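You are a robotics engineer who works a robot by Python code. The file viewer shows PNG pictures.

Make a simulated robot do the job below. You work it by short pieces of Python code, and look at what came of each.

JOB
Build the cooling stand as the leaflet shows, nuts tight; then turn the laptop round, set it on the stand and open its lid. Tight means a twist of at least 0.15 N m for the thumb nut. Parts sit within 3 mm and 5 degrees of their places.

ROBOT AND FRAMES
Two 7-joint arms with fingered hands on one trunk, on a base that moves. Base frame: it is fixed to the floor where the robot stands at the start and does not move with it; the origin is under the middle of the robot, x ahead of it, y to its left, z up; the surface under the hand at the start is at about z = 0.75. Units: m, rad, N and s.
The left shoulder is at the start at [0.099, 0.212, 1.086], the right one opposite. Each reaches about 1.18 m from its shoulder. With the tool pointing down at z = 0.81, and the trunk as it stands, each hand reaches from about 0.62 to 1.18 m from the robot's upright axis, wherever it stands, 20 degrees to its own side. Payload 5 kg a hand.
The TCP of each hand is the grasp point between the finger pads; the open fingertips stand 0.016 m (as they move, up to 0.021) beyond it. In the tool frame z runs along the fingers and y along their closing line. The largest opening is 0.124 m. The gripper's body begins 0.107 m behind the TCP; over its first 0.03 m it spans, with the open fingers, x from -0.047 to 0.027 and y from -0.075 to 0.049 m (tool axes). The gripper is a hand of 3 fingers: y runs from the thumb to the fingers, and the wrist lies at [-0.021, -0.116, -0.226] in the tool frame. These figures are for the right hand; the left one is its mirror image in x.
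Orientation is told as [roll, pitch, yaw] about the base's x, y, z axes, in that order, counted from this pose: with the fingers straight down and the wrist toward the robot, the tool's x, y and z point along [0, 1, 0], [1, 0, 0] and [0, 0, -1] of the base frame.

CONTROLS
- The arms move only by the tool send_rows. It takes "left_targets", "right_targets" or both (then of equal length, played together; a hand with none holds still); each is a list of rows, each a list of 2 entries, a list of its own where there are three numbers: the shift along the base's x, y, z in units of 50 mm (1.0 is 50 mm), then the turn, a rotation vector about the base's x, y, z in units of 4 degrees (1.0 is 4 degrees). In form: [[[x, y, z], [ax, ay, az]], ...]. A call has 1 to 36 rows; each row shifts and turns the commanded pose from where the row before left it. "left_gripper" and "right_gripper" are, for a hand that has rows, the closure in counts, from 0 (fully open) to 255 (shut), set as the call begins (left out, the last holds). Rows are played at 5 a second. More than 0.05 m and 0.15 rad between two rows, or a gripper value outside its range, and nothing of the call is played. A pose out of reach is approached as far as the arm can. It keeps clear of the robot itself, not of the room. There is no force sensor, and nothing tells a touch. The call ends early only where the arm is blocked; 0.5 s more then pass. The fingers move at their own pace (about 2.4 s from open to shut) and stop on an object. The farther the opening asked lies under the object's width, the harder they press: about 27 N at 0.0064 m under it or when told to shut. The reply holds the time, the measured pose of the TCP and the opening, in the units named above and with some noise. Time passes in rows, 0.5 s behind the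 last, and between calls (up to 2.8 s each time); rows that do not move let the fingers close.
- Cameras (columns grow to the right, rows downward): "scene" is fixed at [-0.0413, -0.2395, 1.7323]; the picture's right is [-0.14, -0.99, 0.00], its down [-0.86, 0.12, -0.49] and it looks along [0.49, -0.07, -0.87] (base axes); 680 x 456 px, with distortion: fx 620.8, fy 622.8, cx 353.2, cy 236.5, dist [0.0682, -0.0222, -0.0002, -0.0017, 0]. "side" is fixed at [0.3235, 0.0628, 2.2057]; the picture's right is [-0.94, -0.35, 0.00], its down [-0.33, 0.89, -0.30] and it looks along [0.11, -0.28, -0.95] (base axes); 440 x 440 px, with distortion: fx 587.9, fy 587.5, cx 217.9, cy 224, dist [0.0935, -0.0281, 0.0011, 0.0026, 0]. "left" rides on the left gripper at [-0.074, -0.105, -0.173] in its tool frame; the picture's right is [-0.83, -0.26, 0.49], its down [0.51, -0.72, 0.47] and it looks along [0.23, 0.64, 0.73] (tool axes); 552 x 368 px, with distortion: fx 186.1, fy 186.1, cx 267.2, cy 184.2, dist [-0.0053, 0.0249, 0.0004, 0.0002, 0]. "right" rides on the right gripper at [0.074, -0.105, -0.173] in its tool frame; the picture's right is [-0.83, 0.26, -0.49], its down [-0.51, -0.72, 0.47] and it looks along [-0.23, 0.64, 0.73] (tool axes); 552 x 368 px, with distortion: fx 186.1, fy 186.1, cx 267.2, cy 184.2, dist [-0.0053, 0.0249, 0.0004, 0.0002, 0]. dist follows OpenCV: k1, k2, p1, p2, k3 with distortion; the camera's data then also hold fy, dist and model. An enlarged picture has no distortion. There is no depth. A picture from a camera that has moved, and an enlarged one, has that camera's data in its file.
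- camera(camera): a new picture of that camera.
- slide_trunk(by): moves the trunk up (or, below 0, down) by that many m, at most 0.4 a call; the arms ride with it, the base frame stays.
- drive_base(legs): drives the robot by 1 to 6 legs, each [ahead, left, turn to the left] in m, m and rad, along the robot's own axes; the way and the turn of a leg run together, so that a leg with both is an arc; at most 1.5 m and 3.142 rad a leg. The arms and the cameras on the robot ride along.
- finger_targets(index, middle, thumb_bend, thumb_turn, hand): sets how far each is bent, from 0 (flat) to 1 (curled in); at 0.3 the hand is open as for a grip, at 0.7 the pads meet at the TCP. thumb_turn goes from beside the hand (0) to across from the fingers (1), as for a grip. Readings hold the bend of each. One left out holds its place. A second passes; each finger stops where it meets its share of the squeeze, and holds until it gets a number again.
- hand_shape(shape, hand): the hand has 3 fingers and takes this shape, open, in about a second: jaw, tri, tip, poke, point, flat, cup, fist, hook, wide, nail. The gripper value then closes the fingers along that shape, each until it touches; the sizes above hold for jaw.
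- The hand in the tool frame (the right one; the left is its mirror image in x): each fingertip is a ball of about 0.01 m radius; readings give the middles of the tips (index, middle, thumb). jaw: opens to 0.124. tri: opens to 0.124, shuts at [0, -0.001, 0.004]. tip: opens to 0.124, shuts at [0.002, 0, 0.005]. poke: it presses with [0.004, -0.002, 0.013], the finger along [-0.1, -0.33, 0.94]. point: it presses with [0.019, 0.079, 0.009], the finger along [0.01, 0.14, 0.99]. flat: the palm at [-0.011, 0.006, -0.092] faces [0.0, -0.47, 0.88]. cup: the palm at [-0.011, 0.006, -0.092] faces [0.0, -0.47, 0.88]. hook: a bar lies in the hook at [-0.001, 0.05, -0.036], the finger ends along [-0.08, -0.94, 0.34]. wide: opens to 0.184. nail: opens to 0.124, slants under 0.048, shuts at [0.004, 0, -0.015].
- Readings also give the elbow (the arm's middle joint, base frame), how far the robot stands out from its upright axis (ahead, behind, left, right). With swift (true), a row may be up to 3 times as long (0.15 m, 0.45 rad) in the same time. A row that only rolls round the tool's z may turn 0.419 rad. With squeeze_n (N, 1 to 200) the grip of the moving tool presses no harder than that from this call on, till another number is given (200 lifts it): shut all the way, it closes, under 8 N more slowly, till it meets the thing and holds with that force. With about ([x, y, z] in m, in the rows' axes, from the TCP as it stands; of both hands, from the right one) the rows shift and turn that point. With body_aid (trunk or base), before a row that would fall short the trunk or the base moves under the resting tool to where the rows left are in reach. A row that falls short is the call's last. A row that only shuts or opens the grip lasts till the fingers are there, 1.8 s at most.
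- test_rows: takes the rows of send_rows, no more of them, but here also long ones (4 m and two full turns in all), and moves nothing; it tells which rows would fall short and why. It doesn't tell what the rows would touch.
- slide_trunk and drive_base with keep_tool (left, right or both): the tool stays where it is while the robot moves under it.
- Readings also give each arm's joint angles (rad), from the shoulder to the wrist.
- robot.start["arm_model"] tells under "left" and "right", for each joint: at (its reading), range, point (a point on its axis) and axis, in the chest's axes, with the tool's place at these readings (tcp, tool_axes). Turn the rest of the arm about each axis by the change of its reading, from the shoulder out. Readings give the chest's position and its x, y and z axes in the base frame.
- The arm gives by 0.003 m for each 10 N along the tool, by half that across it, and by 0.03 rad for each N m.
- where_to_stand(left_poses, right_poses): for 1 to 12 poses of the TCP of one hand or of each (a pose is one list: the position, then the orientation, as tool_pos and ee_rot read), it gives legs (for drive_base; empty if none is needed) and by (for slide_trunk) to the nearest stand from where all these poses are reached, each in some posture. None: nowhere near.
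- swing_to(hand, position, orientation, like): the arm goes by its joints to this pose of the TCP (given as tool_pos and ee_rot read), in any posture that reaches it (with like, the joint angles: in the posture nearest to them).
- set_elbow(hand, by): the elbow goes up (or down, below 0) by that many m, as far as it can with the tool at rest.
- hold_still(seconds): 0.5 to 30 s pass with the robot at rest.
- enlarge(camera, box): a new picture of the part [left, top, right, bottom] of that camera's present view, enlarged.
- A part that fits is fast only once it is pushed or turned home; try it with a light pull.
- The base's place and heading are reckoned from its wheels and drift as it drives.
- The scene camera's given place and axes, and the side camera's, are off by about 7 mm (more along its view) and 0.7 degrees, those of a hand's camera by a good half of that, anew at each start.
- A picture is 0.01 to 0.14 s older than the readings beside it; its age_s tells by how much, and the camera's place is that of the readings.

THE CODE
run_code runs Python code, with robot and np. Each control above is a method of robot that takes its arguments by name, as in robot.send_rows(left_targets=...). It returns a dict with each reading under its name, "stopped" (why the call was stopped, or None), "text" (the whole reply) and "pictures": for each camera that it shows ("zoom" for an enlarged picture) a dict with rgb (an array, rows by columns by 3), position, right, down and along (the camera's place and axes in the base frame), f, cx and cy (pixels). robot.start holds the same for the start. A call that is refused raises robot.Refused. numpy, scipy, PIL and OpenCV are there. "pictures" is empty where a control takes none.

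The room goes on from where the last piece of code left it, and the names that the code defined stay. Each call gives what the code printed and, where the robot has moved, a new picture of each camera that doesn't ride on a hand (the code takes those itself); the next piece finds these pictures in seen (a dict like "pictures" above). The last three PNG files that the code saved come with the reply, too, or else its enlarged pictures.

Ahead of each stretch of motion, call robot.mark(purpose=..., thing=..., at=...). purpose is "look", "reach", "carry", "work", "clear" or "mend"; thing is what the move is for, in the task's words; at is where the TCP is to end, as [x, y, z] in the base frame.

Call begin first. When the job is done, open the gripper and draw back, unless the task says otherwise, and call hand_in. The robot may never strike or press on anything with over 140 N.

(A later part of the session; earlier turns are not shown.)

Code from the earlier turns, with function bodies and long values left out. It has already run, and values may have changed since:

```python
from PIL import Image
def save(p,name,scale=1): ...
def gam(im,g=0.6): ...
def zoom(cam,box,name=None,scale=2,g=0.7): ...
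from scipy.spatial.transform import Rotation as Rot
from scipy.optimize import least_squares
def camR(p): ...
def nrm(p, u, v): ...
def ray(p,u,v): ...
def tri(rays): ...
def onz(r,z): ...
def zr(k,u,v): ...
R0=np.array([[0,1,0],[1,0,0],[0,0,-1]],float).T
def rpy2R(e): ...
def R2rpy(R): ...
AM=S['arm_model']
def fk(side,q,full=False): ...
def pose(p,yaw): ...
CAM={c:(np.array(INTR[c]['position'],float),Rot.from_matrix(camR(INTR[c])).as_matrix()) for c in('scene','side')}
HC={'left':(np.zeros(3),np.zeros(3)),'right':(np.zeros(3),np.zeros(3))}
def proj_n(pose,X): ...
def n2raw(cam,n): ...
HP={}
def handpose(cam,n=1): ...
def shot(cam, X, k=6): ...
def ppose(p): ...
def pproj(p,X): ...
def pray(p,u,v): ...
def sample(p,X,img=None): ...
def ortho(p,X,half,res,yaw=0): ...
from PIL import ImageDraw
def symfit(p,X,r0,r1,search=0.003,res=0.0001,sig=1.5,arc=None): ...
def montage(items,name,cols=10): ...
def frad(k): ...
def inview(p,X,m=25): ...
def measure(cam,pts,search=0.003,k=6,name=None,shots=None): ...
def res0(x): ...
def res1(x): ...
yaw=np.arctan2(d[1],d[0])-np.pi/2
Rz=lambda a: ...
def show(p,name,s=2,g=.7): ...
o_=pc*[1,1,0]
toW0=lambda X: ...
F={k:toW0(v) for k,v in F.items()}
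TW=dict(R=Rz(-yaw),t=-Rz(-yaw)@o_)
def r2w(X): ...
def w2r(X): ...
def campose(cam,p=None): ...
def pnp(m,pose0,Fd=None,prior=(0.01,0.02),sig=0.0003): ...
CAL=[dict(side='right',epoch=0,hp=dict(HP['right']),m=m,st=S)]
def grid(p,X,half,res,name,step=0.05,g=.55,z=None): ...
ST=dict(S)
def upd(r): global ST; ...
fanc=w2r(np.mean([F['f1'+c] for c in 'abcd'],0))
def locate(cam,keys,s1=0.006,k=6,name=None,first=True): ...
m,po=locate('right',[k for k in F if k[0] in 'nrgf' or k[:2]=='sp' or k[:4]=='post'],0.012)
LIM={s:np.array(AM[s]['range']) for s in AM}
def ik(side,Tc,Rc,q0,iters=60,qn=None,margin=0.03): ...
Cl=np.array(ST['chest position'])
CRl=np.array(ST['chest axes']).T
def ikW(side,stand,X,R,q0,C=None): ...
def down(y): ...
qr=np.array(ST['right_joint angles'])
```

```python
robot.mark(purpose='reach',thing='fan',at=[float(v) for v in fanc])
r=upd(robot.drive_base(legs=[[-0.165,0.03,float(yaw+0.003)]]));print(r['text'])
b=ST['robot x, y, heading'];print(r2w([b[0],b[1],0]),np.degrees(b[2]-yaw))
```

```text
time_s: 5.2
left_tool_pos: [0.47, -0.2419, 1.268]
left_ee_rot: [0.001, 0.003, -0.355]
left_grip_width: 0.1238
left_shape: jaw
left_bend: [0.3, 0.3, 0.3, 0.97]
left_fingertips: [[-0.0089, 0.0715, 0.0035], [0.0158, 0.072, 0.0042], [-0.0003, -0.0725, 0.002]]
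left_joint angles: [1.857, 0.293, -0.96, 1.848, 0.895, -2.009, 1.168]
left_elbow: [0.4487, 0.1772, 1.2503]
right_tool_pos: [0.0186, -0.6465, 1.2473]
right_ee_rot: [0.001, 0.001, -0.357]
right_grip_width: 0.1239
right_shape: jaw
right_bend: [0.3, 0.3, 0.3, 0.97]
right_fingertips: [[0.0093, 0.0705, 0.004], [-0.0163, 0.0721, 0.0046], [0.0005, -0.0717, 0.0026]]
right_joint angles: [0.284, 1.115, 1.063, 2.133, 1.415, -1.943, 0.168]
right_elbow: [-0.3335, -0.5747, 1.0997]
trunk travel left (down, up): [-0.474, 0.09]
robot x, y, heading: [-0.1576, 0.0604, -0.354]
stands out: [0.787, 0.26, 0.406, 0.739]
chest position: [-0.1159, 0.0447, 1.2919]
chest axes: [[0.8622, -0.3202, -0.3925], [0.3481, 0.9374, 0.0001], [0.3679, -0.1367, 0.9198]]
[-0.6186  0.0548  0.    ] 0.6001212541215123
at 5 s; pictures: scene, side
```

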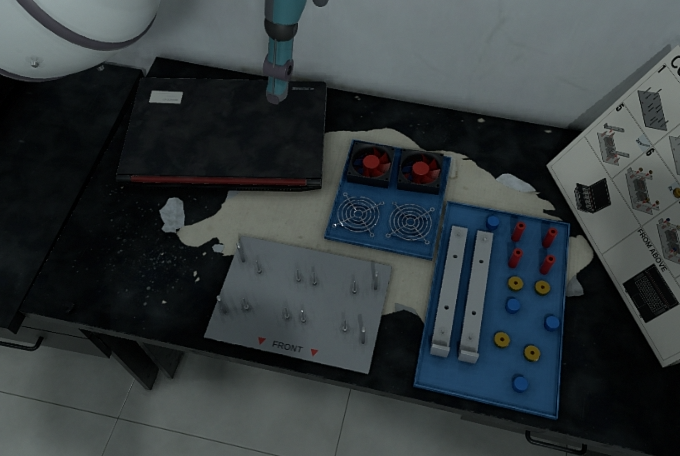

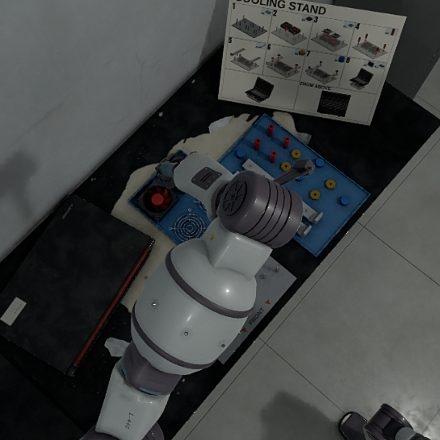

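```python
allk=lambda:[k for k in F if k[0] in 'nrgf' or k[:2]=='sp' or k[:4]=='post']
m,po=locate('right',allk(),0.014,name='a.png')
CAL.append(dict(side='right',epoch=1,hp=dict(HP['right']),m=m,st=dict(ST)))
m,po=locate('left',allk(),0.014,name='b.png')
CAL.append(dict(side='left',epoch=1,hp=dict(HP['left']),m=m,st=dict(ST)))
for c in CAL:
    s=c['side'];T=np.array(c['st'][s+'_tool_pos']);R=rpy2R(c['st'][s+'_ee_rot'])
    print(s,(c['hp']['position']-T)@R,(R.T@camR(c['hp'])).ravel())
```

```text
locate right 5 rms 0.27 bad ['f1a', 'f1b', 'f1c', 'f1d', 'f2b', 'f2d', 'g1a', 'g1c', 'g1d', 'g2a', 'g2b', 'g2c', 'g2d', 'sp1', 'sp2', 'sp3', 'sp4', 'n1', 'n2', 'n3', 'n4', 'r1hB', 'r1hF', 'r2hB', 'r2hF', 'postFR']
locate left 32 rms 0.16 bad []
right [ 0.0757 -0.1051 -0.1734] [-0.8302 -0.5067 -0.2324  0.2611 -0.7217  0.641  -0.4925  0.4715  0.7315]
left [-0.0742 -0.1046 -0.1745] [-0.8304  0.5076  0.2298 -0.2644 -0.722   0.6394  0.4905  0.4702  0.7337]
right [ 0.0748 -0.1042 -0.1713] [-0.8301 -0.5073 -0.2315  0.261  -0.7203  0.6427 -0.4927  0.4731  0.7303]
right [ 0.074  -0.1039 -0.1725] [-0.8298 -0.5073 -0.2324  0.2612 -0.7211  0.6417 -0.4931  0.4718  0.7309]
left [-0.0745 -0.1049 -0.1744] [-0.8315  0.5055  0.2304 -0.2603 -0.7209  0.6424  0.4908  0.4742  0.7309]
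at 5 s; pictures: a.png, b.png
```

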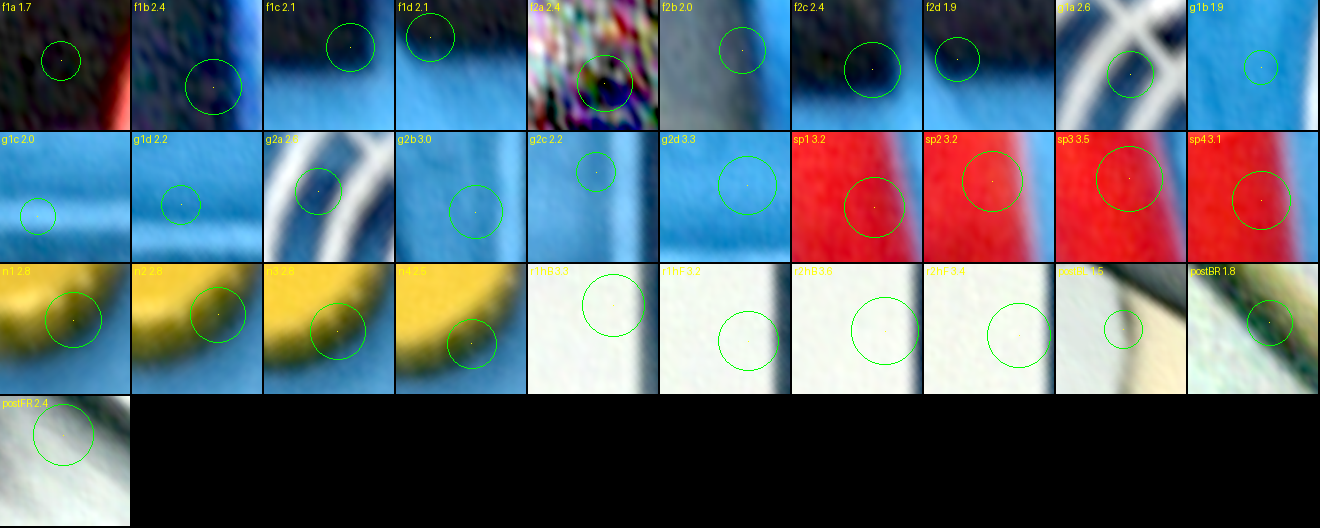

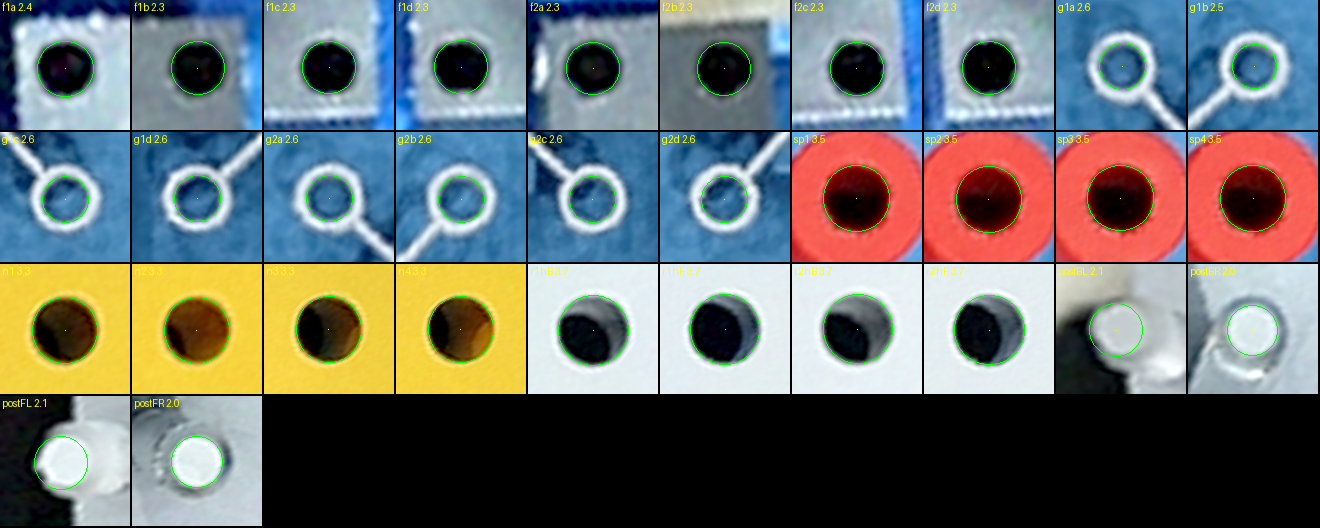

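```python
del CAL[-2]
Tnom=(Rz(-yaw),-Rz(-yaw)@o_)
XC=dict(x=None)
def solve_cal(verbose=True,sp=0.0003,sr=0.0006):
    ne=max(c['epoch'] for c in CAL)
    def un(x):
        hc={'right':(x[0:3],x[3:6]),'left':(x[6:9],x[9:12])}
        R=Rot.from_rotvec(x[15:18]).as_matrix()@Tnom[0];t=Tnom[1]+x[12:15];Ts=[(R,t)]
        for e in range(ne):
            d=x[18+3*e:21+3*e];Ts.append((Rz(d[2])@R,t+[d[0],d[1],0]))
        return hc,Ts
    def f(x,rep=False):
        hc,Ts=un(x);r=[]
        for c in CAL:
            R,t=Ts[c['epoch']];p=c['hp'];Rc=Rot.from_matrix(camR(p)).as_matrix();dt,dr=hc[c['side']]
            o=R@(np.array(p['position'])+Rc@dt)+t;Rw=R@Rc@Rot.from_rotvec(dr).as_matrix()
            po=p['Wpose'];cen=c.setdefault('cen',np.mean([v['W'] for v in c['m'].values()],0))
            dr_=Rot.from_matrix(Rw@po[1].T).as_rotvec()
            ec=Rw@po[1].T@(cen-po[0])+o-cen   # error at the seen features
            w=1 if len(c['m'])>9 else 0.4
            if rep: print(c['side'],c['epoch'],len(c['m']),po[0].round(3),(ec*1000).round(2),(dr_*1000).round(2))
            r+=list(ec/sp*w)+list(dr_/sr*w)
        r+=list(x[:12]/np.array(([0.003]*3+[0.005]*3)*2))+list(x[12:18]/np.array([.01]*3+[.002,.002,.01]))+list(x[18:]/0.03)
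        for fn in EXTRA: r+=list(fn(hc))
        return np.array(r)
    o=least_squares(f,np.zeros(18+3*ne),x_scale=0.001);hc,Ts=un(o.x)
    HC.update(hc);TW['R'],TW['t']=Ts[-1];XC['x']=o.x
    if verbose:
        f(o.x,True);print((o.x*1000).round(2));print((np.sqrt(np.diag(np.linalg.inv(o.jac.T@o.jac)))*1000).round(2))
EXTRA=[]
solve_cal()
m,po=locate('right',allk(),0.008,name='a.png')
CAL.append(dict(side='right',epoch=1,hp=dict(HP['right']),m=m,st=dict(ST)))
solve_cal()
```

```text
right 0 29 [ 0.02  -0.331  1.218] [-0.63  0.45  0.02] [-0.16  0.68 -0.19]
left 0 6 [0.147 0.132 1.24 ] [-0.07 -0.08 -0.17] [-1.17  2.73 -0.01]
right 0 30 [ 0.022 -0.331  1.417] [ 0.64 -0.44 -0.02] [ 0.56 -0.32  0.17]
left 1 32 [-0.032 -0.083  1.439] [ 0.   -0.    0.03] [ 0.   -0.45  0.  ]
[  0.61   1.72  -0.29 -10.52  -5.24  -4.26  -0.83  -0.54   1.35   1.11  -2.78  -0.29   4.51  -5.06  -4.96  -2.07  -3.75   0.78  -3.44   0.77  -7.49]
[2.16 2.14 2.15 1.89 1.86 2.43 2.13 2.21 2.11 1.96 1.89 2.49 2.62 2.99 2.18 1.21 1.21 3.15 1.29 1.67 1.57]
locate right 28 rms 0.14 bad ['f1a', 'postBL', 'postBR']
right 0 29 [ 0.02  -0.331  1.218] [-0.66  0.44  0.32] [0.8  1.08 0.09]
left 0 6 [0.147 0.132 1.24 ] [ 0.78 -1.76 -0.26] [-1.41  2.8  -2.24]
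right 0 30 [ 0.022 -0.331  1.417] [ 0.53 -0.15  0.29] [1.52 0.07 0.44]
left 1 32 [-0.032 -0.083  1.439] [-0.03  0.31  0.05] [-0.22 -0.5   0.19]
right 1 28 [-0.315 -0.473  1.417] [ 0.04 -0.31 -0.61] [-1.61 -0.75 -0.18]
[ 0.29  1.6  -0.5  -9.35 -6.91 -4.18 -0.45 -0.91  1.42  1.62 -2.45  0.81  5.39 -6.05 -5.   -2.63 -3.79 -0.24 -4.76  1.28 -5.08]
[2.15 2.11 2.14 1.67 1.75 2.33 2.11 2.19 2.1  1.83 1.69 2.38 2.45 2.82 2.15 0.91 0.95 3.11 1.   1.23 0.67]
at 5 s; pictures: a.png
```

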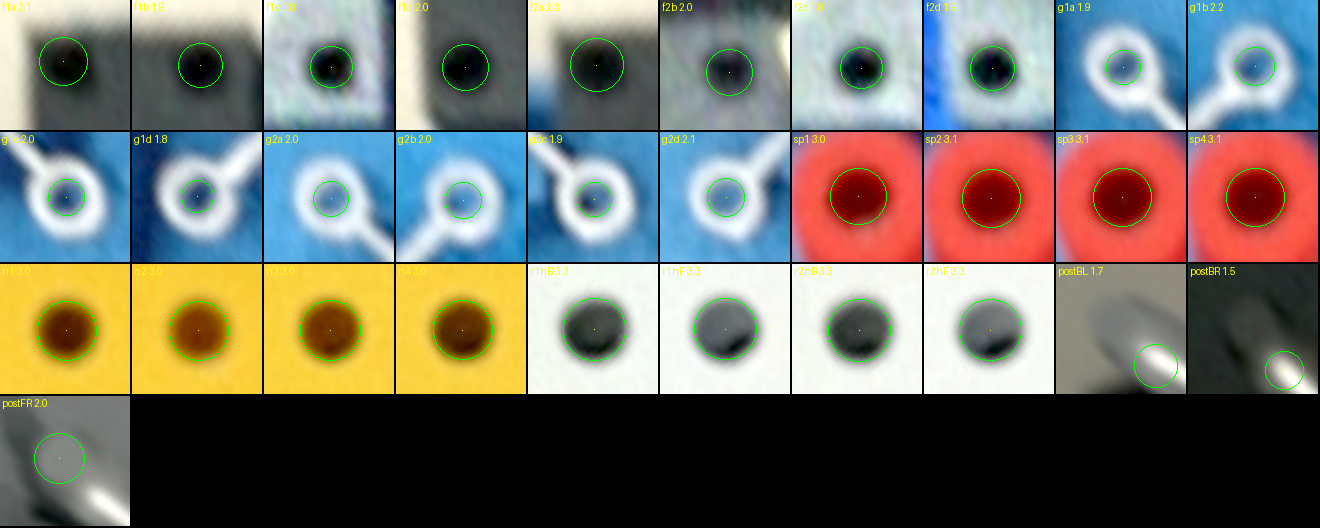

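```python
from scipy.spatial.transform import Slerp
def rd(side,st=None):
    st=st or ST; return np.array(st[side+'_tool_pos']),rpy2R(st[side+'_ee_rot'])
def rdW(side,st=None):
    T,R=rd(side,st);return r2w(T),TW['R']@R
CMD={s:rd(s) for s in('left','right')}
def cmdW(side): return r2w(CMD[side][0]),TW['R']@CMD[side][1]
def rv(R): return Rot.from_matrix(R).as_rotvec()
def ex(v): return Rot.from_rotvec(v).as_matrix()
def dense(start,wps,blend):
    # polyline in 6-D with rounded corners; wps: (pos,R) or (pos,R,blend)
    pts=[start]+[(np.array(w[0],float),w[1]) for w in wps];bl=[0]+[w[2] if len(w)>2 else blend for w in wps]
    def lerp(a,b,t): return a[0]+(b[0]-a[0])*t,ex(rv(b[1]@a[1].T)*t)@a[1]
    def dist(a,b): return max(np.linalg.norm(b[0]-a[0]),0.12*np.linalg.norm(rv(b[1]@a[1].T)),1e-9)
    out=[start];cur=start
    for i in range(1,len(pts)):
        if i<len(pts)-1 and bl[i]>0:
            d0=dist(pts[i-1],pts[i]);d1=dist(pts[i],pts[i+1])
            a=lerp(pts[i],pts[i-1],min(bl[i]/d0,0.5));b=lerp(pts[i],pts[i+1],min(bl[i]/d1,0.5))
            out+=[lerp(cur,a,t) for t in np.linspace(0,1,25)[1:]]
            out+=[lerp(lerp(a,pts[i],t),lerp(pts[i],b,t),t) for t in np.linspace(0,1,15)[1:]];cur=b
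        else:
            out+=[lerp(cur,pts[i],t) for t in np.linspace(0,1,25)[1:]];cur=pts[i]
    return out,lerp
def timing(n,ramp):
    w=np.array([min(1,(i+.7)/ramp,(n-i-.3)/ramp) for i in range(n)]);return np.cumsum(w)/w.sum(),w.sum()/w.max()
def plan(side,wps,v=0.2,w=0.65,blend=0.04,n=None,ramp=2.5,start=None):
    D,lerp=dense(start or cmdW(side),wps,blend)
    ds=[max(np.linalg.norm(b[0]-a[0])/(v*.2),np.linalg.norm(rv(b[1]@a[1].T))/(w*.2),1e-9) for a,b in zip(D[:-1],D[1:])]
    s=np.r_[0,np.cumsum(ds)]
    if n is None:
        n=1
        while timing(n,ramp)[1]<s[-1]: n+=1
    out=[]
    for t in timing(n,ramp)[0]*s[-1]:
        i=min(np.searchsorted(s,t,side='right')-1,len(ds)-1);out.append(lerp(D[i],D[i+1],min(1,(t-s[i])/ds[i])))
    return out
def torows(side,poses,c=None):
    c=c or CMD[side];rows=[]
    for X,R in poses:
        n=(w2r(X),TW['R'].T@R)
        rows.append([[float(a) for a in (n[0]-c[0])/0.05],[float(a) for a in np.degrees(rv(n[1]@c[1].T))/4]]);c=n
    return rows,c
def cnt(wd): return int(round(255*(1-min(wd,0.124)/0.124)))
LOG=[]
def report(side):
    T,R=rdW(side);c=cmdW(side)
    print(side,'W',(T*1000).round(1),'rpy',np.degrees(R2rpy(R)).round(1),'err',((T-c[0])*1000).round(1),np.degrees(rv(R@c[1].T)).round(2),'w',ST[side+'_grip_width'],'q',ST[side+'_joint angles'])
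def play(paths,grip={},test=False,quiet=False,**kw):
    n=max(len(p) for p in paths.values())
    paths={s:list(p)+[p[-1]]*(n-len(p)) for s,p in paths.items()}
    k=int(np.ceil(n/36));sz=int(np.ceil(n/k));C=dict(CMD)
    for j in range(k):
        args=dict(kw);new={}
        for s,p in paths.items():
            args[s+'_targets'],new[s]=torows(s,p[j*sz:(j+1)*sz],C[s])
            if s in grip and j==0 and not test: args[s+'_gripper']=grip[s]
        if test:
            r=robot.test_rows(**args);print(n,'rows:',r['text']);return r
        r=upd(robot.send_rows(**args));CMD.update(new);C=dict(CMD);LOG.append((dict(CMD),dict(ST)))
        if r['stopped']:
            print('STOPPED',r['stopped']);print(r['text']);break
    if not quiet:
        print('t',ST['time_s'])
        for s in paths: report(s)
    return r
def mark(purpose,thing,X): robot.mark(purpose=purpose,thing=thing,at=[round(float(a),4) for a in w2r(X)])
def square(ks):
    X=np.array([F[k] for k in ks]);d=X[0]+X[3]-X[1]-X[2];e=X[0]+X[1]-X[2]-X[3]
    return X.mean(0),(np.arctan2(d[1],d[0])-np.pi/2+np.arctan2(e[1],e[0]))/2
f1,y1=square(['f1'+c for c in'abcd']);print(f1,np.degrees(y1))
report('left');report('right')
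pr=plan('right',[(f1+[-0.10,-0.08,0.20],down(y1)),(f1+[0,0,0.055],down(y1))],blend=0.15,v=0.23)
pl_=plan('left',[([0.02,0.30,1.12],down(-0.3)),([0.0,0.42,0.88],down(-0.9))],blend=0.15,v=0.23)
play({'right':pr,'left':pl_},test=True)
```

```text
[ 0.3011 -0.058   0.7754] 2.0035158840809033
left W [  71.    -8.2 1265.1] rpy [-0.1 -0.   0.2] err [0. 0. 0.] [0. 0. 0.] w 0.1238 q [1.857, 0.293, -0.96, 1.848, 0.895, -2.009, 1.168]
right W [-209.3 -545.7 1244.8] rpy [-0.1 -0.2  0.1] err [0. 0. 0.] [0. 0. 0.] w 0.1239 q [0.284, 1.115, 1.063, 2.133, 1.415, -1.943, 0.168]
21 rows: every row is in reach
left fingertips at the last pose, as now bent (base frame): [[0.565, 0.115, 0.881], [0.589, 0.121, 0.88], [0.53, 0.253, 0.884]]
right fingertips at the last pose, as now bent (base frame): [[0.736, -0.381, 0.829], [0.729, -0.405, 0.828], [0.598, -0.344, 0.831]]
at 5 s; pictures: scene, side
```

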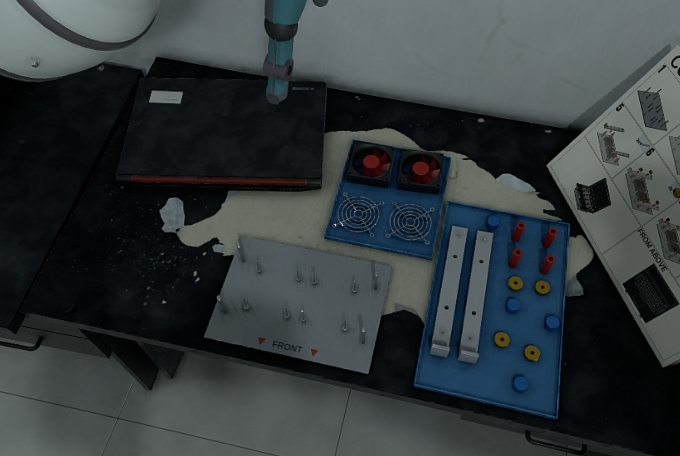

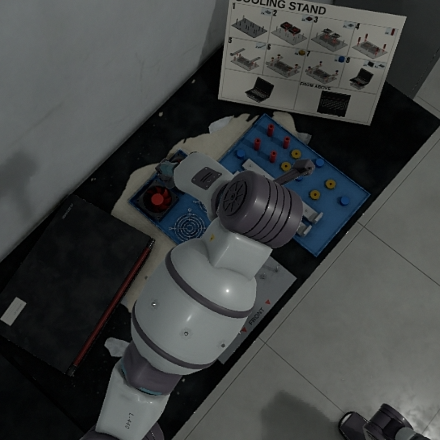

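```python
mark('reach','fan',f1)
r=play({'right':pr,'left':pl_},grip={'right':cnt(0.098)})
print(r['text']);print(r['pictures'].keys())
r=robot.camera(camera='right');show(r['pictures']['right'],'a.png',2)
r=robot.camera(camera='left');show(r['pictures']['left'],'b.png',2)
```

```text
t 10.4
right W [300.5 -58.5 831.9] rpy [-0.   0.2  2. ] err [-0.7 -0.5  1.5] [-0.05  0.19  0.01] w 0.0985 q [1.248, 0.346, -0.754, 1.279, 0.435, -1.213, 0.555]
left W [ -0.5 417.7 880.2] rpy [  0.1  -0.1 -51.3] err [-0.5 -2.3  0.2] [-0.06 -0.14  0.24] w 0.1238 q [1.285, 1.333, -1.155, 1.908, 1.625, -0.785, -0.478]
time_s: 10.4
left_tool_pos: [0.5517, 0.1834, 0.8845]
left_ee_rot: [0.0, 0.002, -1.255]
left_grip_width: 0.1238
left_shape: jaw
left_bend: [0.3, 0.3, 0.3, 0.97]
left_fingertips: [[-0.0089, 0.0715, 0.0035], [0.0158, 0.072, 0.0042], [-0.0003, -0.0725, 0.002]]
left_joint angles: [1.285, 1.333, -1.155, 1.908, 1.625, -0.785, -0.478]
left_elbow: [0.246, 0.6235, 1.2016]
right_tool_pos: [0.666, -0.368, 0.8338]
right_ee_rot: [0.002, 0.007, -0.324]
right_grip_width: 0.0985
right_shape: jaw
right_bend: [0.38, 0.39, 0.39, 0.98]
right_fingertips: [[0.0082, 0.0594, 0.0052], [-0.0155, 0.0574, 0.0053], [-0.0006, -0.06, 0.0035]]
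right_joint angles: [1.248, 0.346, -0.754, 1.279, 0.435, -1.213, 0.555]
right_elbow: [0.1163, -0.416, 0.9978]
left joints allow a turn about the tool's z of: [2.793, -2.967]
right joints allow a turn about the tool's z of: [1.745, -1.571]
trunk travel left (down, up): [-0.474, 0.09]
robot x, y, heading: [-0.1576, 0.0604, -0.354]
stands out: [1.012, 0.26, 0.753, 0.446]
chest position: [-0.1163, 0.0449, 1.2919]
chest axes: [[0.8623, -0.3203, -0.3922], [0.3482, 0.9374, 0.0], [0.3676, -0.1366, 0.9199]]
dict_keys([])
at 10 s; pictures: scene, side, a.png, b.png
```

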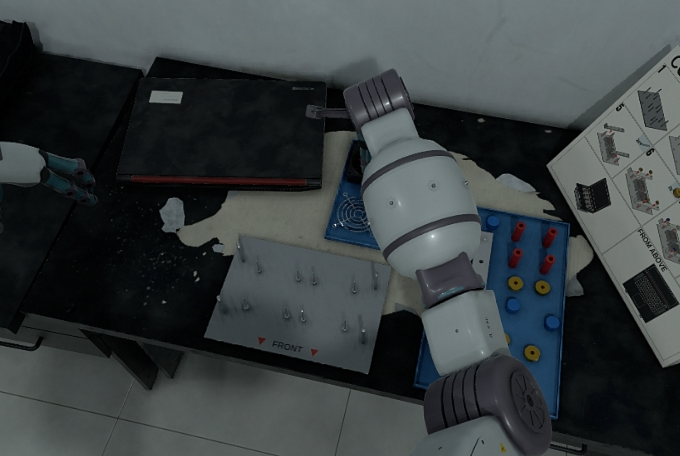

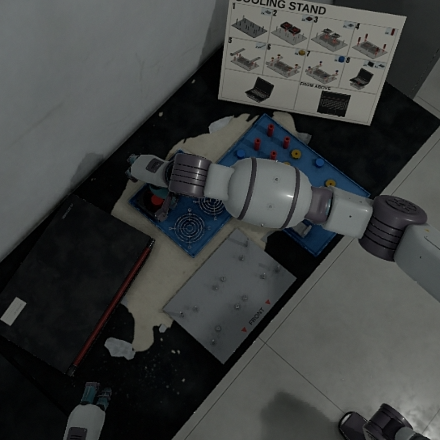

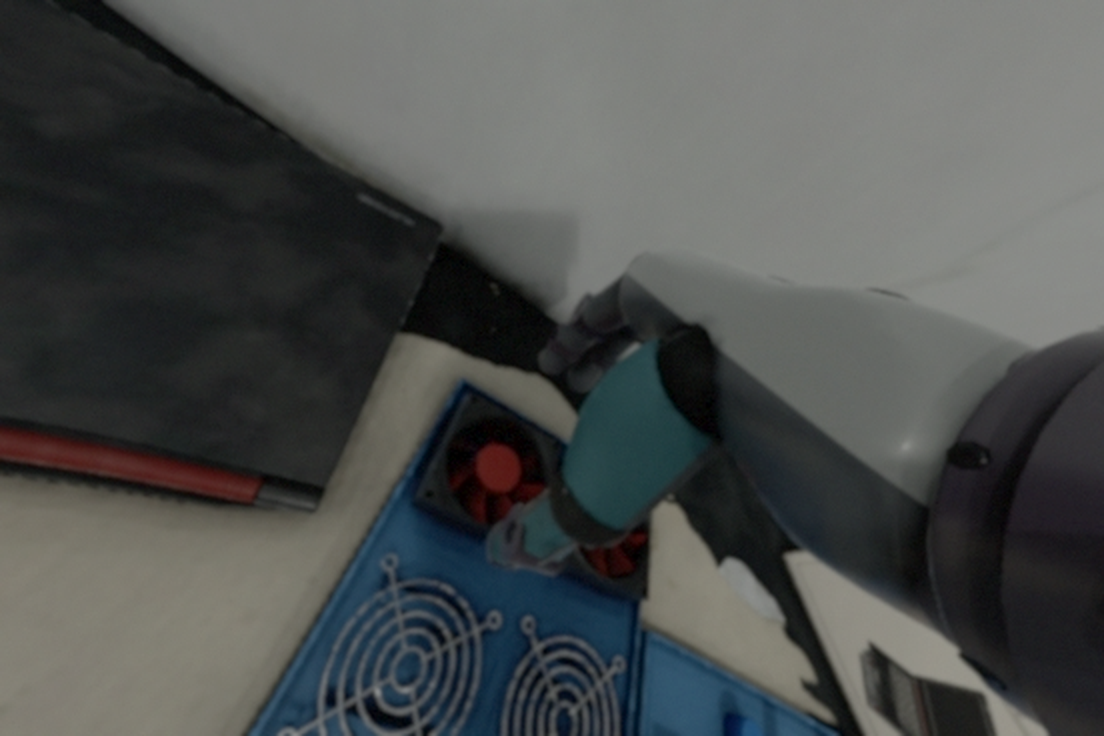

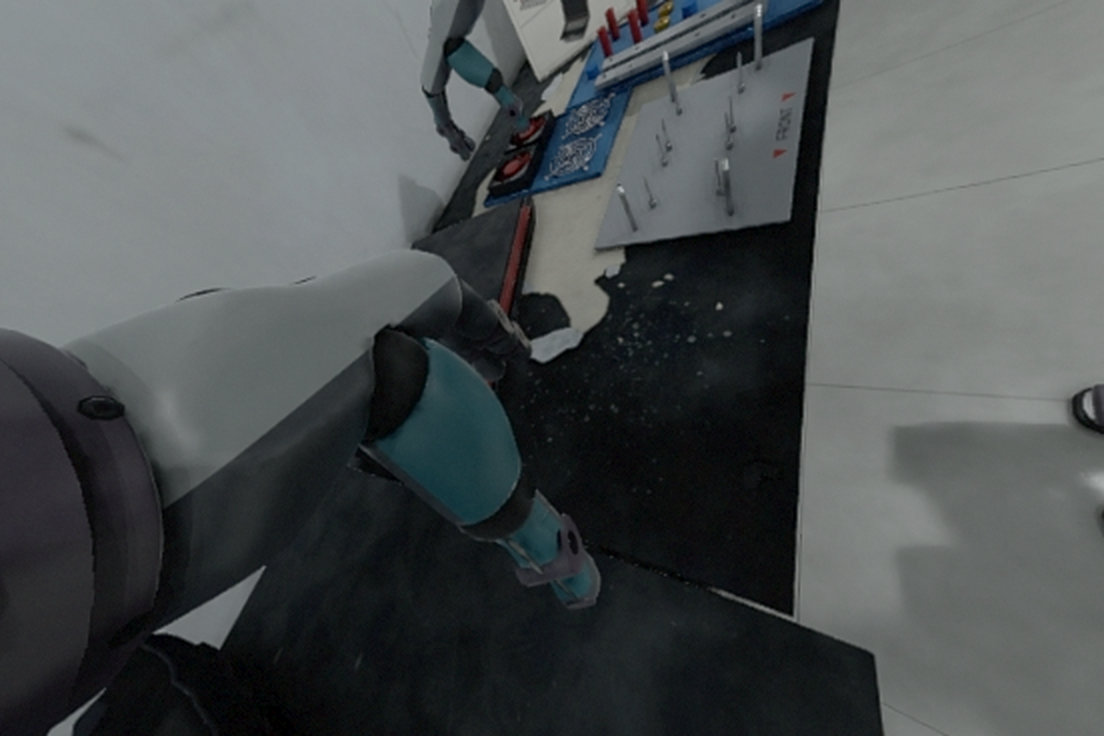

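```python
m,po=locate('right',['f1a','f1d','f2c','g1a','g1b','g1d','g2a','g2b'],0.005,name='a.png')
CAL.append(dict(side='right',epoch=1,hp=dict(HP['right']),m=m,st=dict(ST)))
m,po=locate('left',[k for k in F if k[0] in 'g' or k[:3]=='tip' or k[:4]=='post' or k[:2]=='sp'],0.004)
CAL.append(dict(side='left',epoch=1,hp=dict(HP['left']),m=m,st=dict(ST)))
solve_cal()
def toolW(side):
    # tool pose from the hand camera's (noise-free) reported place
    p=HP[side];Rc=Rot.from_matrix(camR(p)).as_matrix();Rt=Rc@MOUNT[side][1].T
    return r2w(np.array(p['position'])-Rt@MOUNT[side][0]),TW['R']@Rt
MS={'left':[],'right':[]}
def addmount(side,hp,st):
    T,R=rd(side,st);MS[side].append(((np.array(hp['position'])-T)@R,R.T@camR(hp)))
    al=[];aR=[];M=np.diag([-1,1,1])
    for s in MS:
        for a,b in MS[s]:
            al.append(a if s=='right' else M@a);aR.append(b if s=='right' else M@b@M)
    a=np.mean(al,0);b=Rot.from_matrix(aR).mean().as_matrix()
    MOUNT['right']=(a,b);MOUNT['left']=(M@a,M@b@M)
MOUNT={}
for c in CAL: addmount(c['side'],c['hp'],c['st'])
print(MOUNT)
def overlay(p,name,balls=(),lines=(),pts=(),s=2,g=.6,crop=None):
    im=Image.fromarray(gam(p['rgb'],g));im=im.resize((int(im.width*s),int(im.height*s)),Image.LANCZOS);d=ImageDraw.Draw(im)
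    o,R=ppose(p);f=lambda X:[tuple(q) for q in (np.atleast_2d(pproj(p,np.array(X,float)))+.5)*s-.5]
    for X,r_ in balls:
        a=(X-o)/np.linalg.norm(X-o);b=np.cross(a,[0,0,1]);b/=np.linalg.norm(b);c=np.cross(a,b);t=np.linspace(0,2*np.pi,40)[:,None]
        d.line(f(X+r_*(np.cos(t)*b+np.sin(t)*c)),fill=(0,255,0))
    for L in lines: d.line(f(L),fill=(255,255,0))
    for X in pts:
        x,y=f(X)[0];d.line([x-4,y,x+4,y],fill=(255,0,255));d.line([x,y-4,x,y+4],fill=(255,0,255))
    if crop is not None:
        x,y=f(crop[0])[0];h=crop[1];im=im.crop((int(x-h),int(y-h),int(x+h),int(y+h)))
    if name: im.save(name)
    return im
def tipsW(side):
    T,R=toolW(side);return [T+R@np.array(t) for t in ST[side+'_fingertips']]
def hcat(ims,name):
    M=Image.new('RGB',(sum(i.width for i in ims),max(i.height for i in ims)));x=0
    for i in ims: M.paste(i,(x,0));x+=i.width
    M.save(name)
tp=tipsW('right');B=[(t,0.01) for t in tp]
pa=shot('right',tp[0]);pb=shot('right',tp[2]);pc_=shot('left',np.mean(tp,0));pd=shot('side',np.mean(tp,0))
hcat([overlay(pa,None,B,s=3,g=.45,crop=(tp[0],330)),overlay(pb,None,B,s=3,g=.45,crop=(tp[2],330))],'b.png')
hcat([overlay(pc_,None,B,s=2.5,g=.5,crop=(np.mean(tp,0),450)),overlay(pd,None,B,s=2.2,g=.5,crop=(np.mean(tp,0),450))],'c.png')
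```

```text
locate right 7 rms 0.09 bad []
locate left 6 rms 0.23 bad ['g1d', 'g2a', 'g2b', 'g2c', 'g2d', 'sp1', 'sp2', 'sp3', 'postBL', 'postBR', 'postFL', 'tipB1', 'tipB2', 'tipB3', 'tipF1', 'tipF4']
right 0 29 [ 0.02  -0.331  1.218] [-0.83  0.53  0.18] [1.01 1.06 0.07]
left 0 6 [0.147 0.132 1.24 ] [ 0.49 -1.8  -0.13] [-0.86  2.2  -1.94]
right 0 30 [ 0.022 -0.331  1.417] [ 0.74 -0.24  0.15] [1.74 0.05 0.42]
left 1 32 [-0.032 -0.083  1.439] [0.   0.43 0.38] [-0.53 -0.73  0.41]
right 1 28 [-0.315 -0.473  1.417] [ 0.12 -0.15 -0.62] [-2.03 -0.32 -0.29]
right 1 7 [0.195 0.012 1.003] [-0.41 -0.81  1.77] [ 0.95 -0.12 -0.08]
left 1 6 [-0.12   0.462  1.058] [-0.34 -0.94 -2.2 ] [ 0.02 -0.02 -0.97]
[-0.34  6.12 -3.83 -6.87 -6.57 -7.25  1.61  4.33 -3.4   2.02 -4.25 -3.29  8.94 -0.22 -3.82 -1.52 -1.83 -3.58 -3.38 -1.   -5.17]
[1.45 1.33 1.74 0.85 0.72 1.03 1.32 1.34 1.67 0.8  0.88 1.17 1.35 1.45 2.12 0.71 0.73 1.17 0.55 0.66 0.64]
{'right': (array([ 0.0744, -0.1047, -0.1735]), array([[-0.8303, -0.5069, -0.2316],
       [ 0.2615, -0.7214,  0.6413],
       [-0.4921,  0.4719,  0.7315]])), 'left': (array([-0.0744, -0.1047, -0.1735]), array([[-0.8303,  0.5069,  0.2316],
       [-0.2615, -0.7214,  0.6413],
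       [ 0.4921,  0.4719,  0.7315]]))}
at 10 s; pictures: a.png, b.png, c.png
```

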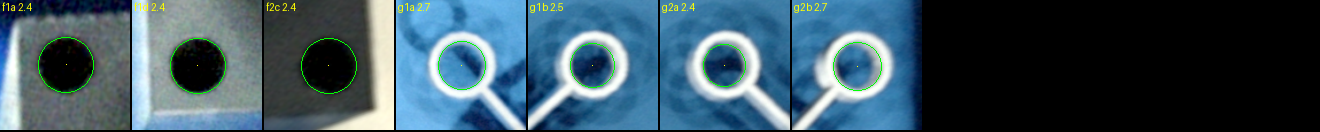

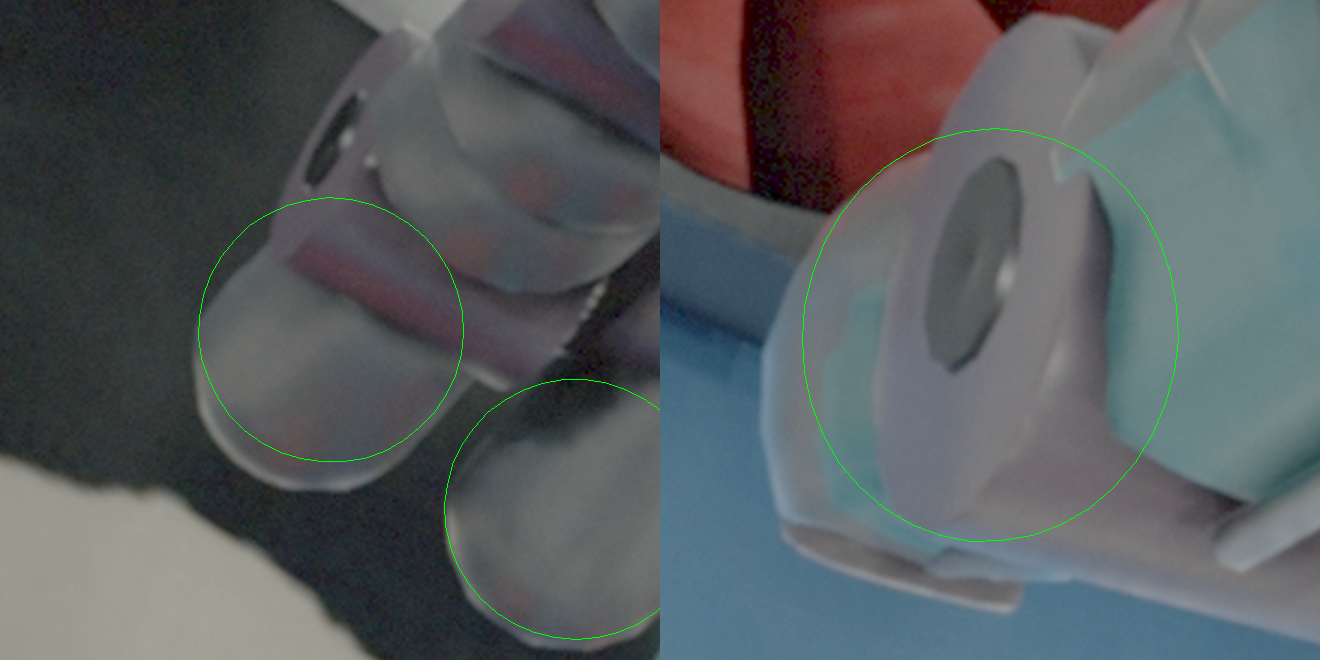

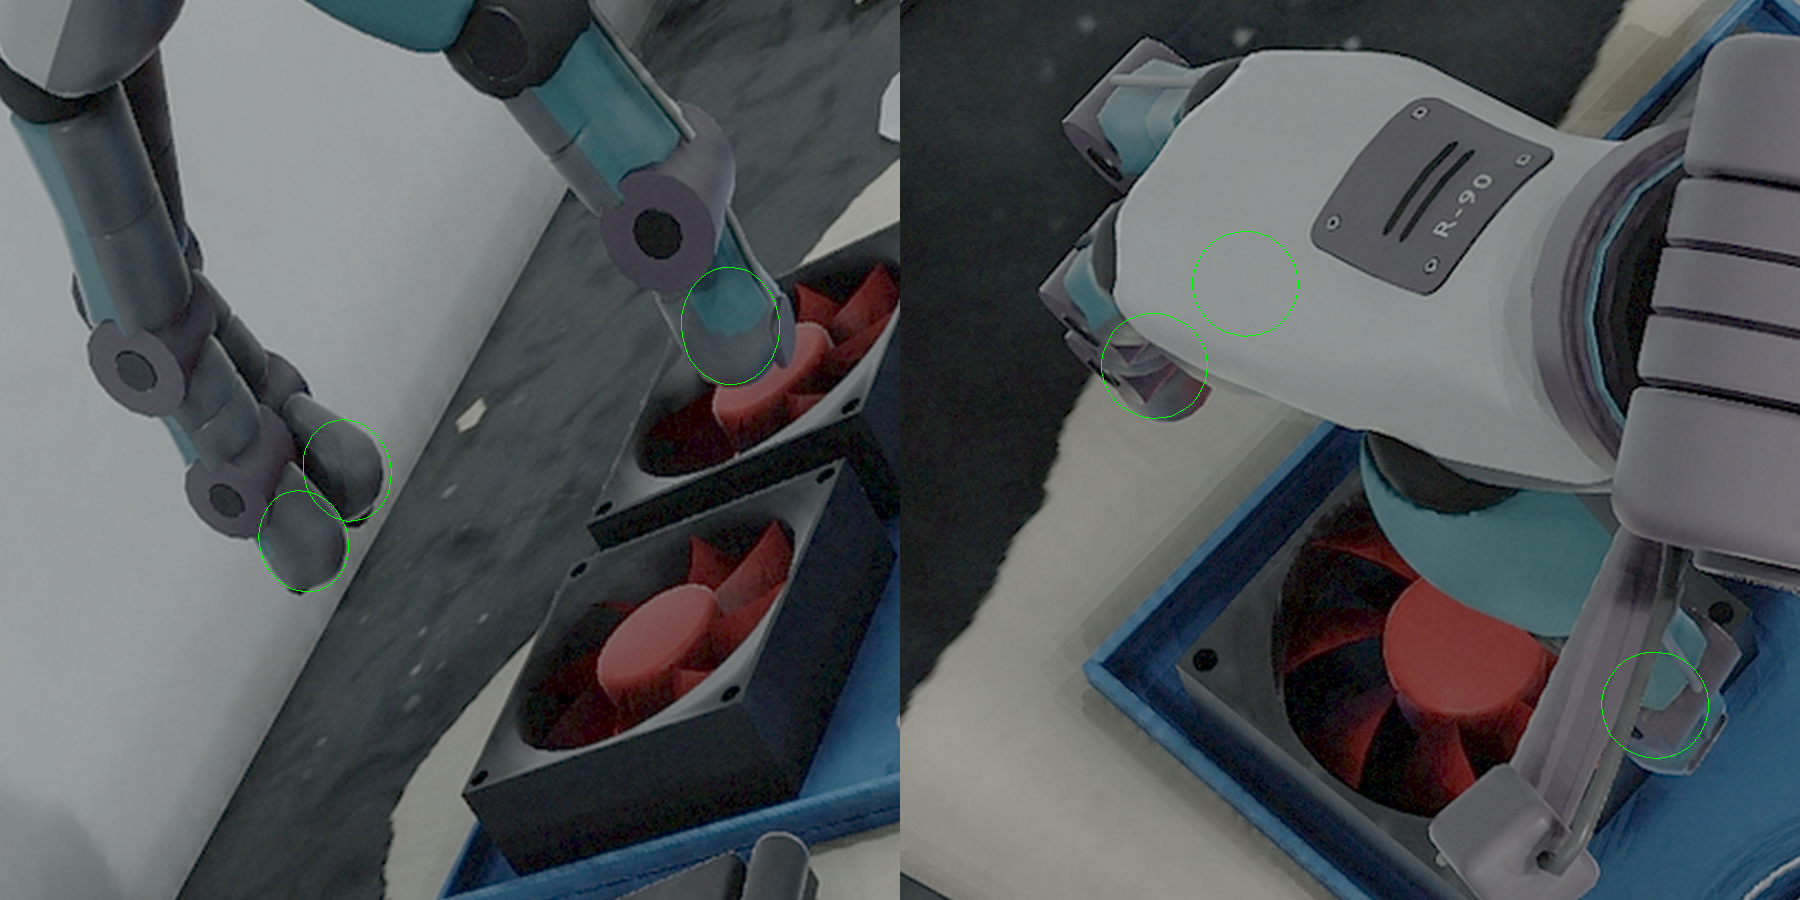

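```python
del CAL[-1];solve_cal()
handpose('left')
ims=[]
for X in [F['postBL']+[-.02,-.02,-.01],F['postFL']+[0,-.02,-.01],F['postBR']+[0,0.02,-.01],F['postFR']+[0,0.02,-.01]]:
    p=shot('left',X);ims.append(overlay(p,None,pts=[F[k] for k in F if k[:3] in('tip','pos')],s=1.5))
hcat(ims[:2],'a.png');hcat(ims[2:],'b.png')
m=measure('left',{k:F[k] for k in F if k[0] in 'fg' or k[:3] in('tip','pos') or k[:2]=='sp'},0.006,name='c.png')
```

```text
right 0 29 [ 0.02  -0.331  1.218] [-0.66  0.42  0.2 ] [0.74 1.15 0.1 ]
left 0 6 [0.147 0.132 1.24 ] [ 0.72 -1.88 -0.37] [-1.41  2.93 -2.25]
right 0 30 [ 0.022 -0.331  1.417] [ 0.54 -0.11  0.16] [1.47 0.14 0.45]
left 1 32 [-0.032 -0.083  1.439] [-0.02  0.32  0.06] [-0.26 -0.49  0.17]
right 1 28 [-0.315 -0.473  1.417] [ 0.14 -0.23 -0.62] [-1.72 -0.78 -0.18]
right 1 7 [0.195 0.012 1.003] [-0.75 -0.55  1.6 ] [ 1.21 -0.52  0.02]
[ 0.67  1.44 -0.04 -8.34 -7.72 -5.11 -0.46 -0.87  1.23  0.92 -3.51 -0.14  5.19 -5.65 -5.09 -3.01 -3.61 -1.79 -4.43  1.05 -5.09]
[2.09 2.1  2.09 0.96 0.84 1.17 2.09 2.11 2.09 0.96 0.95 1.42 2.36 2.44 2.14 0.83 0.91 1.28 0.84 0.93 0.64]
at 10 s; pictures: a.png, b.png, c.png
```

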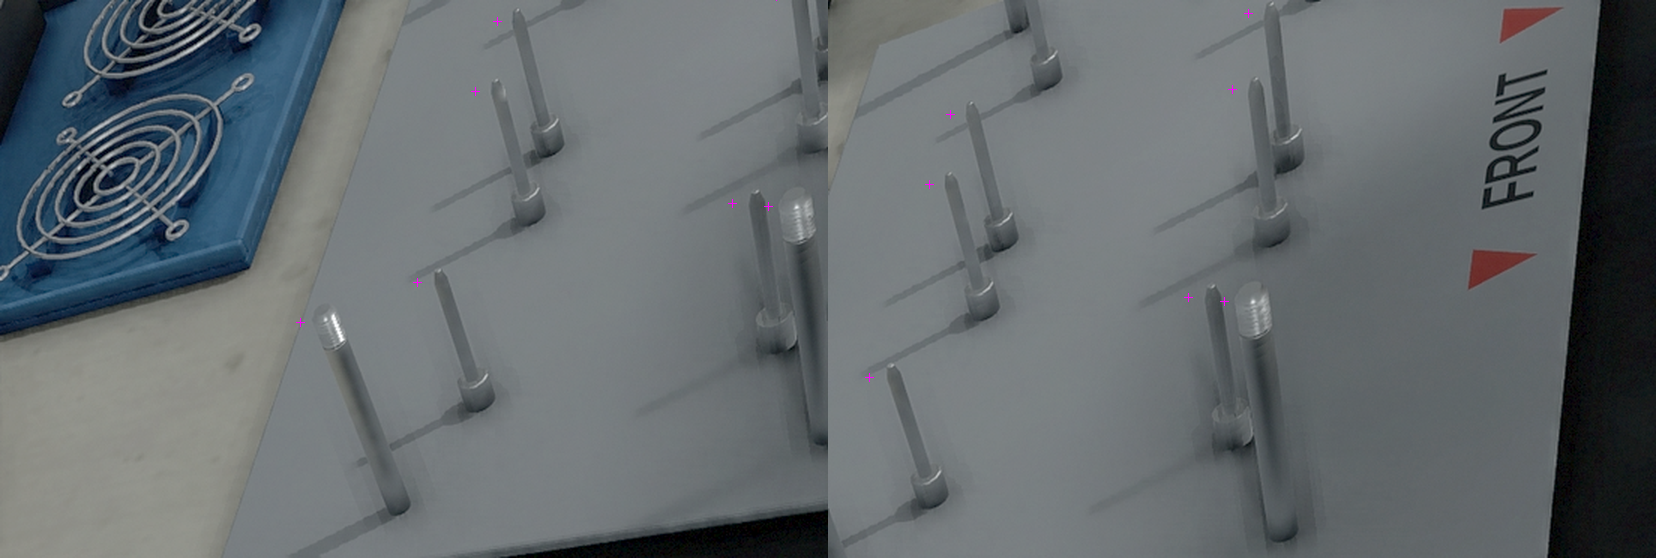

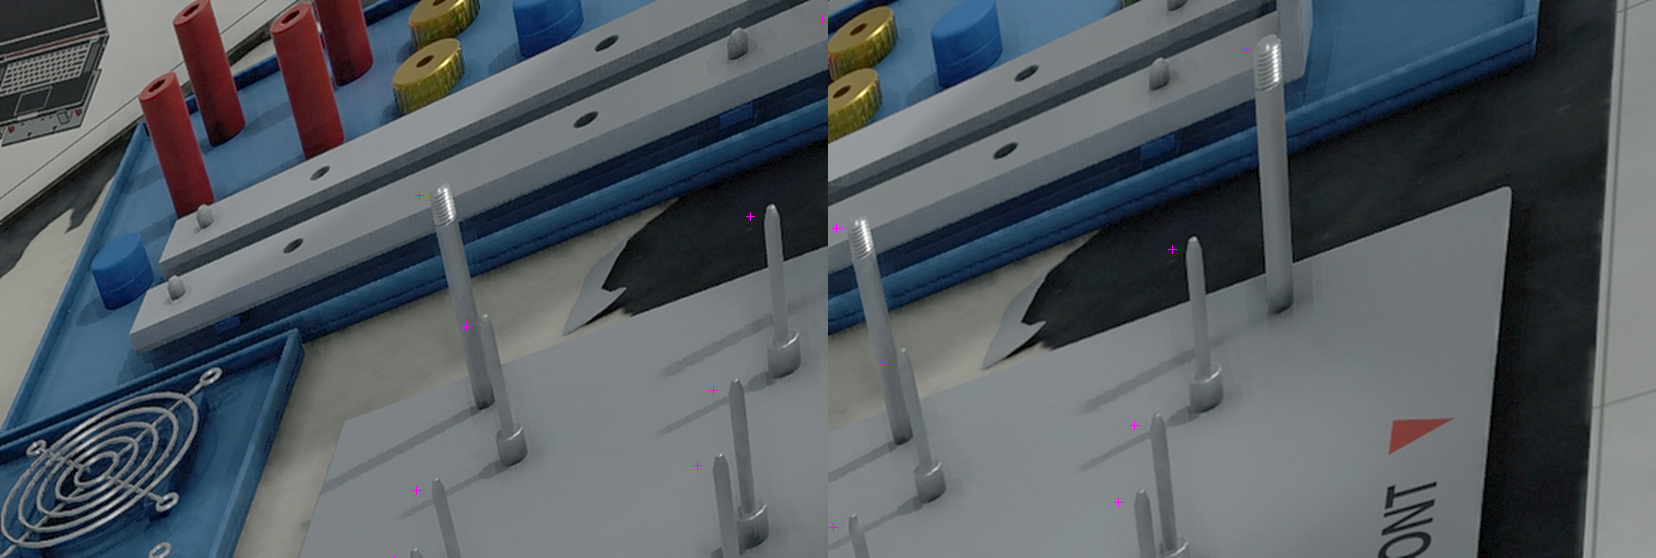

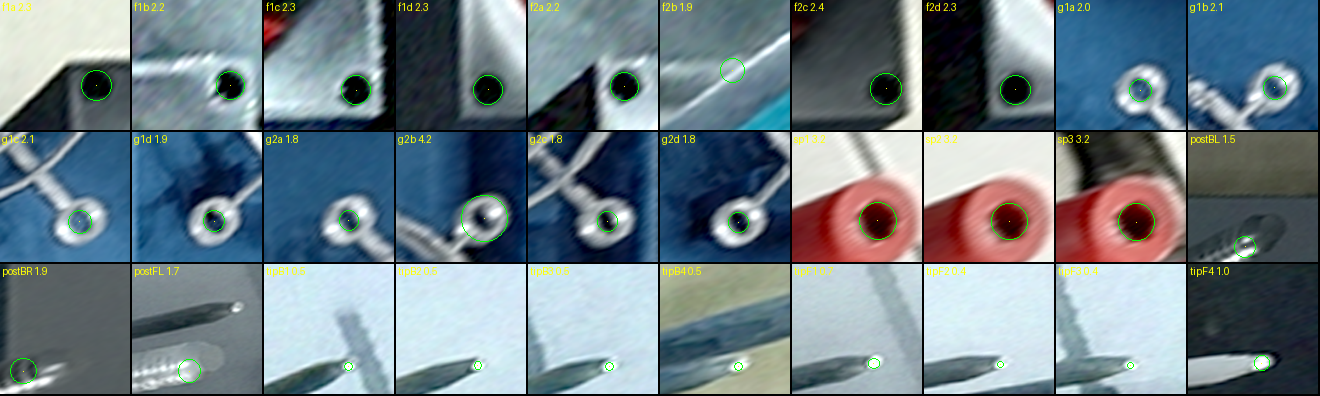

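```python
m={k:v for k,v in m.items() if k not in('f2b','g2b') and k[:4]!='post'}
po,dx,e=pnp(m,campose('left',HP['left']));print(dx,e);HP['left']['Wpose']=po
m,_=measure('left',{k:F[k] for k in list(m)+['r1hB','r2hB']},0.001),None
po,dx,e=pnp(m,po);print(dx,e);HP['left']['Wpose']=po
LPOSE=dict(HP['left'])
CAL.append(dict(side='left',epoch=1,hp=dict(HP['left']),m=m,st=dict(ST)))
solve_cal()
```

```text
[ 0.0055  0.0042  0.0021  0.0002  0.0052 -0.0002] {'f1a': np.float64(0.09), 'f1b': np.float64(0.13), 'f1c': np.float64(0.0), 'f1d': np.float64(0.05), 'f2a': np.float64(0.04), 'f2c': np.float64(0.09), 'f2d': np.float64(0.14), 'g1a': np.float64(0.36), 'g1b': np.float64(0.13), 'g1c': np.float64(0.27), 'g1d': np.float64(0.11), 'g2a': np.float64(0.17), 'g2c': np.float64(0.25), 'g2d': np.float64(0.41), 'sp1': np.float64(0.11), 'sp2': np.float64(0.09), 'sp3': np.float64(0.14), 'tipB1': np.float64(0.06), 'tipB2': np.float64(0.08), 'tipB3': np.float64(0.12), 'tipB4': np.float64(0.04), 'tipF1': np.float64(0.22), 'tipF2': np.float64(0.06), 'tipF3': np.float64(0.17), 'tipF4': np.float64(0.25)}
[ 0.0001 -0.0001 -0.0001  0.0001 -0.0001 -0.0001] {'f1a': np.float64(0.19), 'f1b': np.float64(0.09), 'f1c': np.float64(0.04), 'f1d': np.float64(0.12), 'f2a': np.float64(0.07), 'f2c': np.float64(0.21), 'f2d': np.float64(0.09), 'g1a': np.float64(0.54), 'g1b': np.float64(0.18), 'g1c': np.float64(0.19), 'g1d': np.float64(0.1), 'g2a': np.float64(0.23), 'g2c': np.float64(0.33), 'g2d': np.float64(0.39), 'sp1': np.float64(0.13), 'sp2': np.float64(0.13), 'sp3': np.float64(0.07), 'tipB1': np.float64(0.02), 'tipB2': np.float64(0.12), 'tipB3': np.float64(0.19), 'tipB4': np.float64(0.1), 'tipF1': np.float64(0.07), 'tipF2': np.float64(0.1), 'tipF3': np.float64(0.19), 'tipF4': np.float64(0.24), 'r1hB': np.float64(0.14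), 'r2hB': np.float64(0.09)}
right 0 29 [ 0.02  -0.331  1.218] [-0.85  0.6   0.25] [1.17 0.86 0.08]
left 0 6 [0.147 0.132 1.24 ] [ 0.66 -1.56 -0.01] [-1.73  2.9  -2.18]
right 0 30 [ 0.022 -0.331  1.417] [ 0.74 -0.35  0.21] [ 1.9  -0.16  0.44]
left 1 32 [-0.032 -0.083  1.439] [ 0.01  0.35 -0.03] [-0.99  0.59  0.13]
right 1 28 [-0.315 -0.473  1.417] [ 0.1  -0.18 -0.8 ] [-1.86 -0.2  -0.31]
right 1 7 [0.195 0.012 1.003] [-0.2  -0.62  2.12] [ 1.13 -0.03 -0.1 ]
left 1 27 [-0.117  0.458  1.056] [-0.08 -0.07  0.04] [-0.24 -1.23  0.2 ]
[-1.51  3.16 -3.03 -7.06 -6.24 -8.17 -1.44  3.67 -0.63  1.15 -2.51 -4.06  7.71 -1.72 -3.69 -0.46 -1.92 -3.99 -4.09 -0.37 -5.2 ]
[1.35 1.17 1.69 0.76 0.62 0.93 1.17 1.2  1.59 0.66 0.78 0.98 0.98 1.19 2.1  0.56 0.54 1.13 0.49 0.61 0.64]
at 10 s; pictures: 235_zoom.png, 236_zoom.png, 237_zoom.png
```

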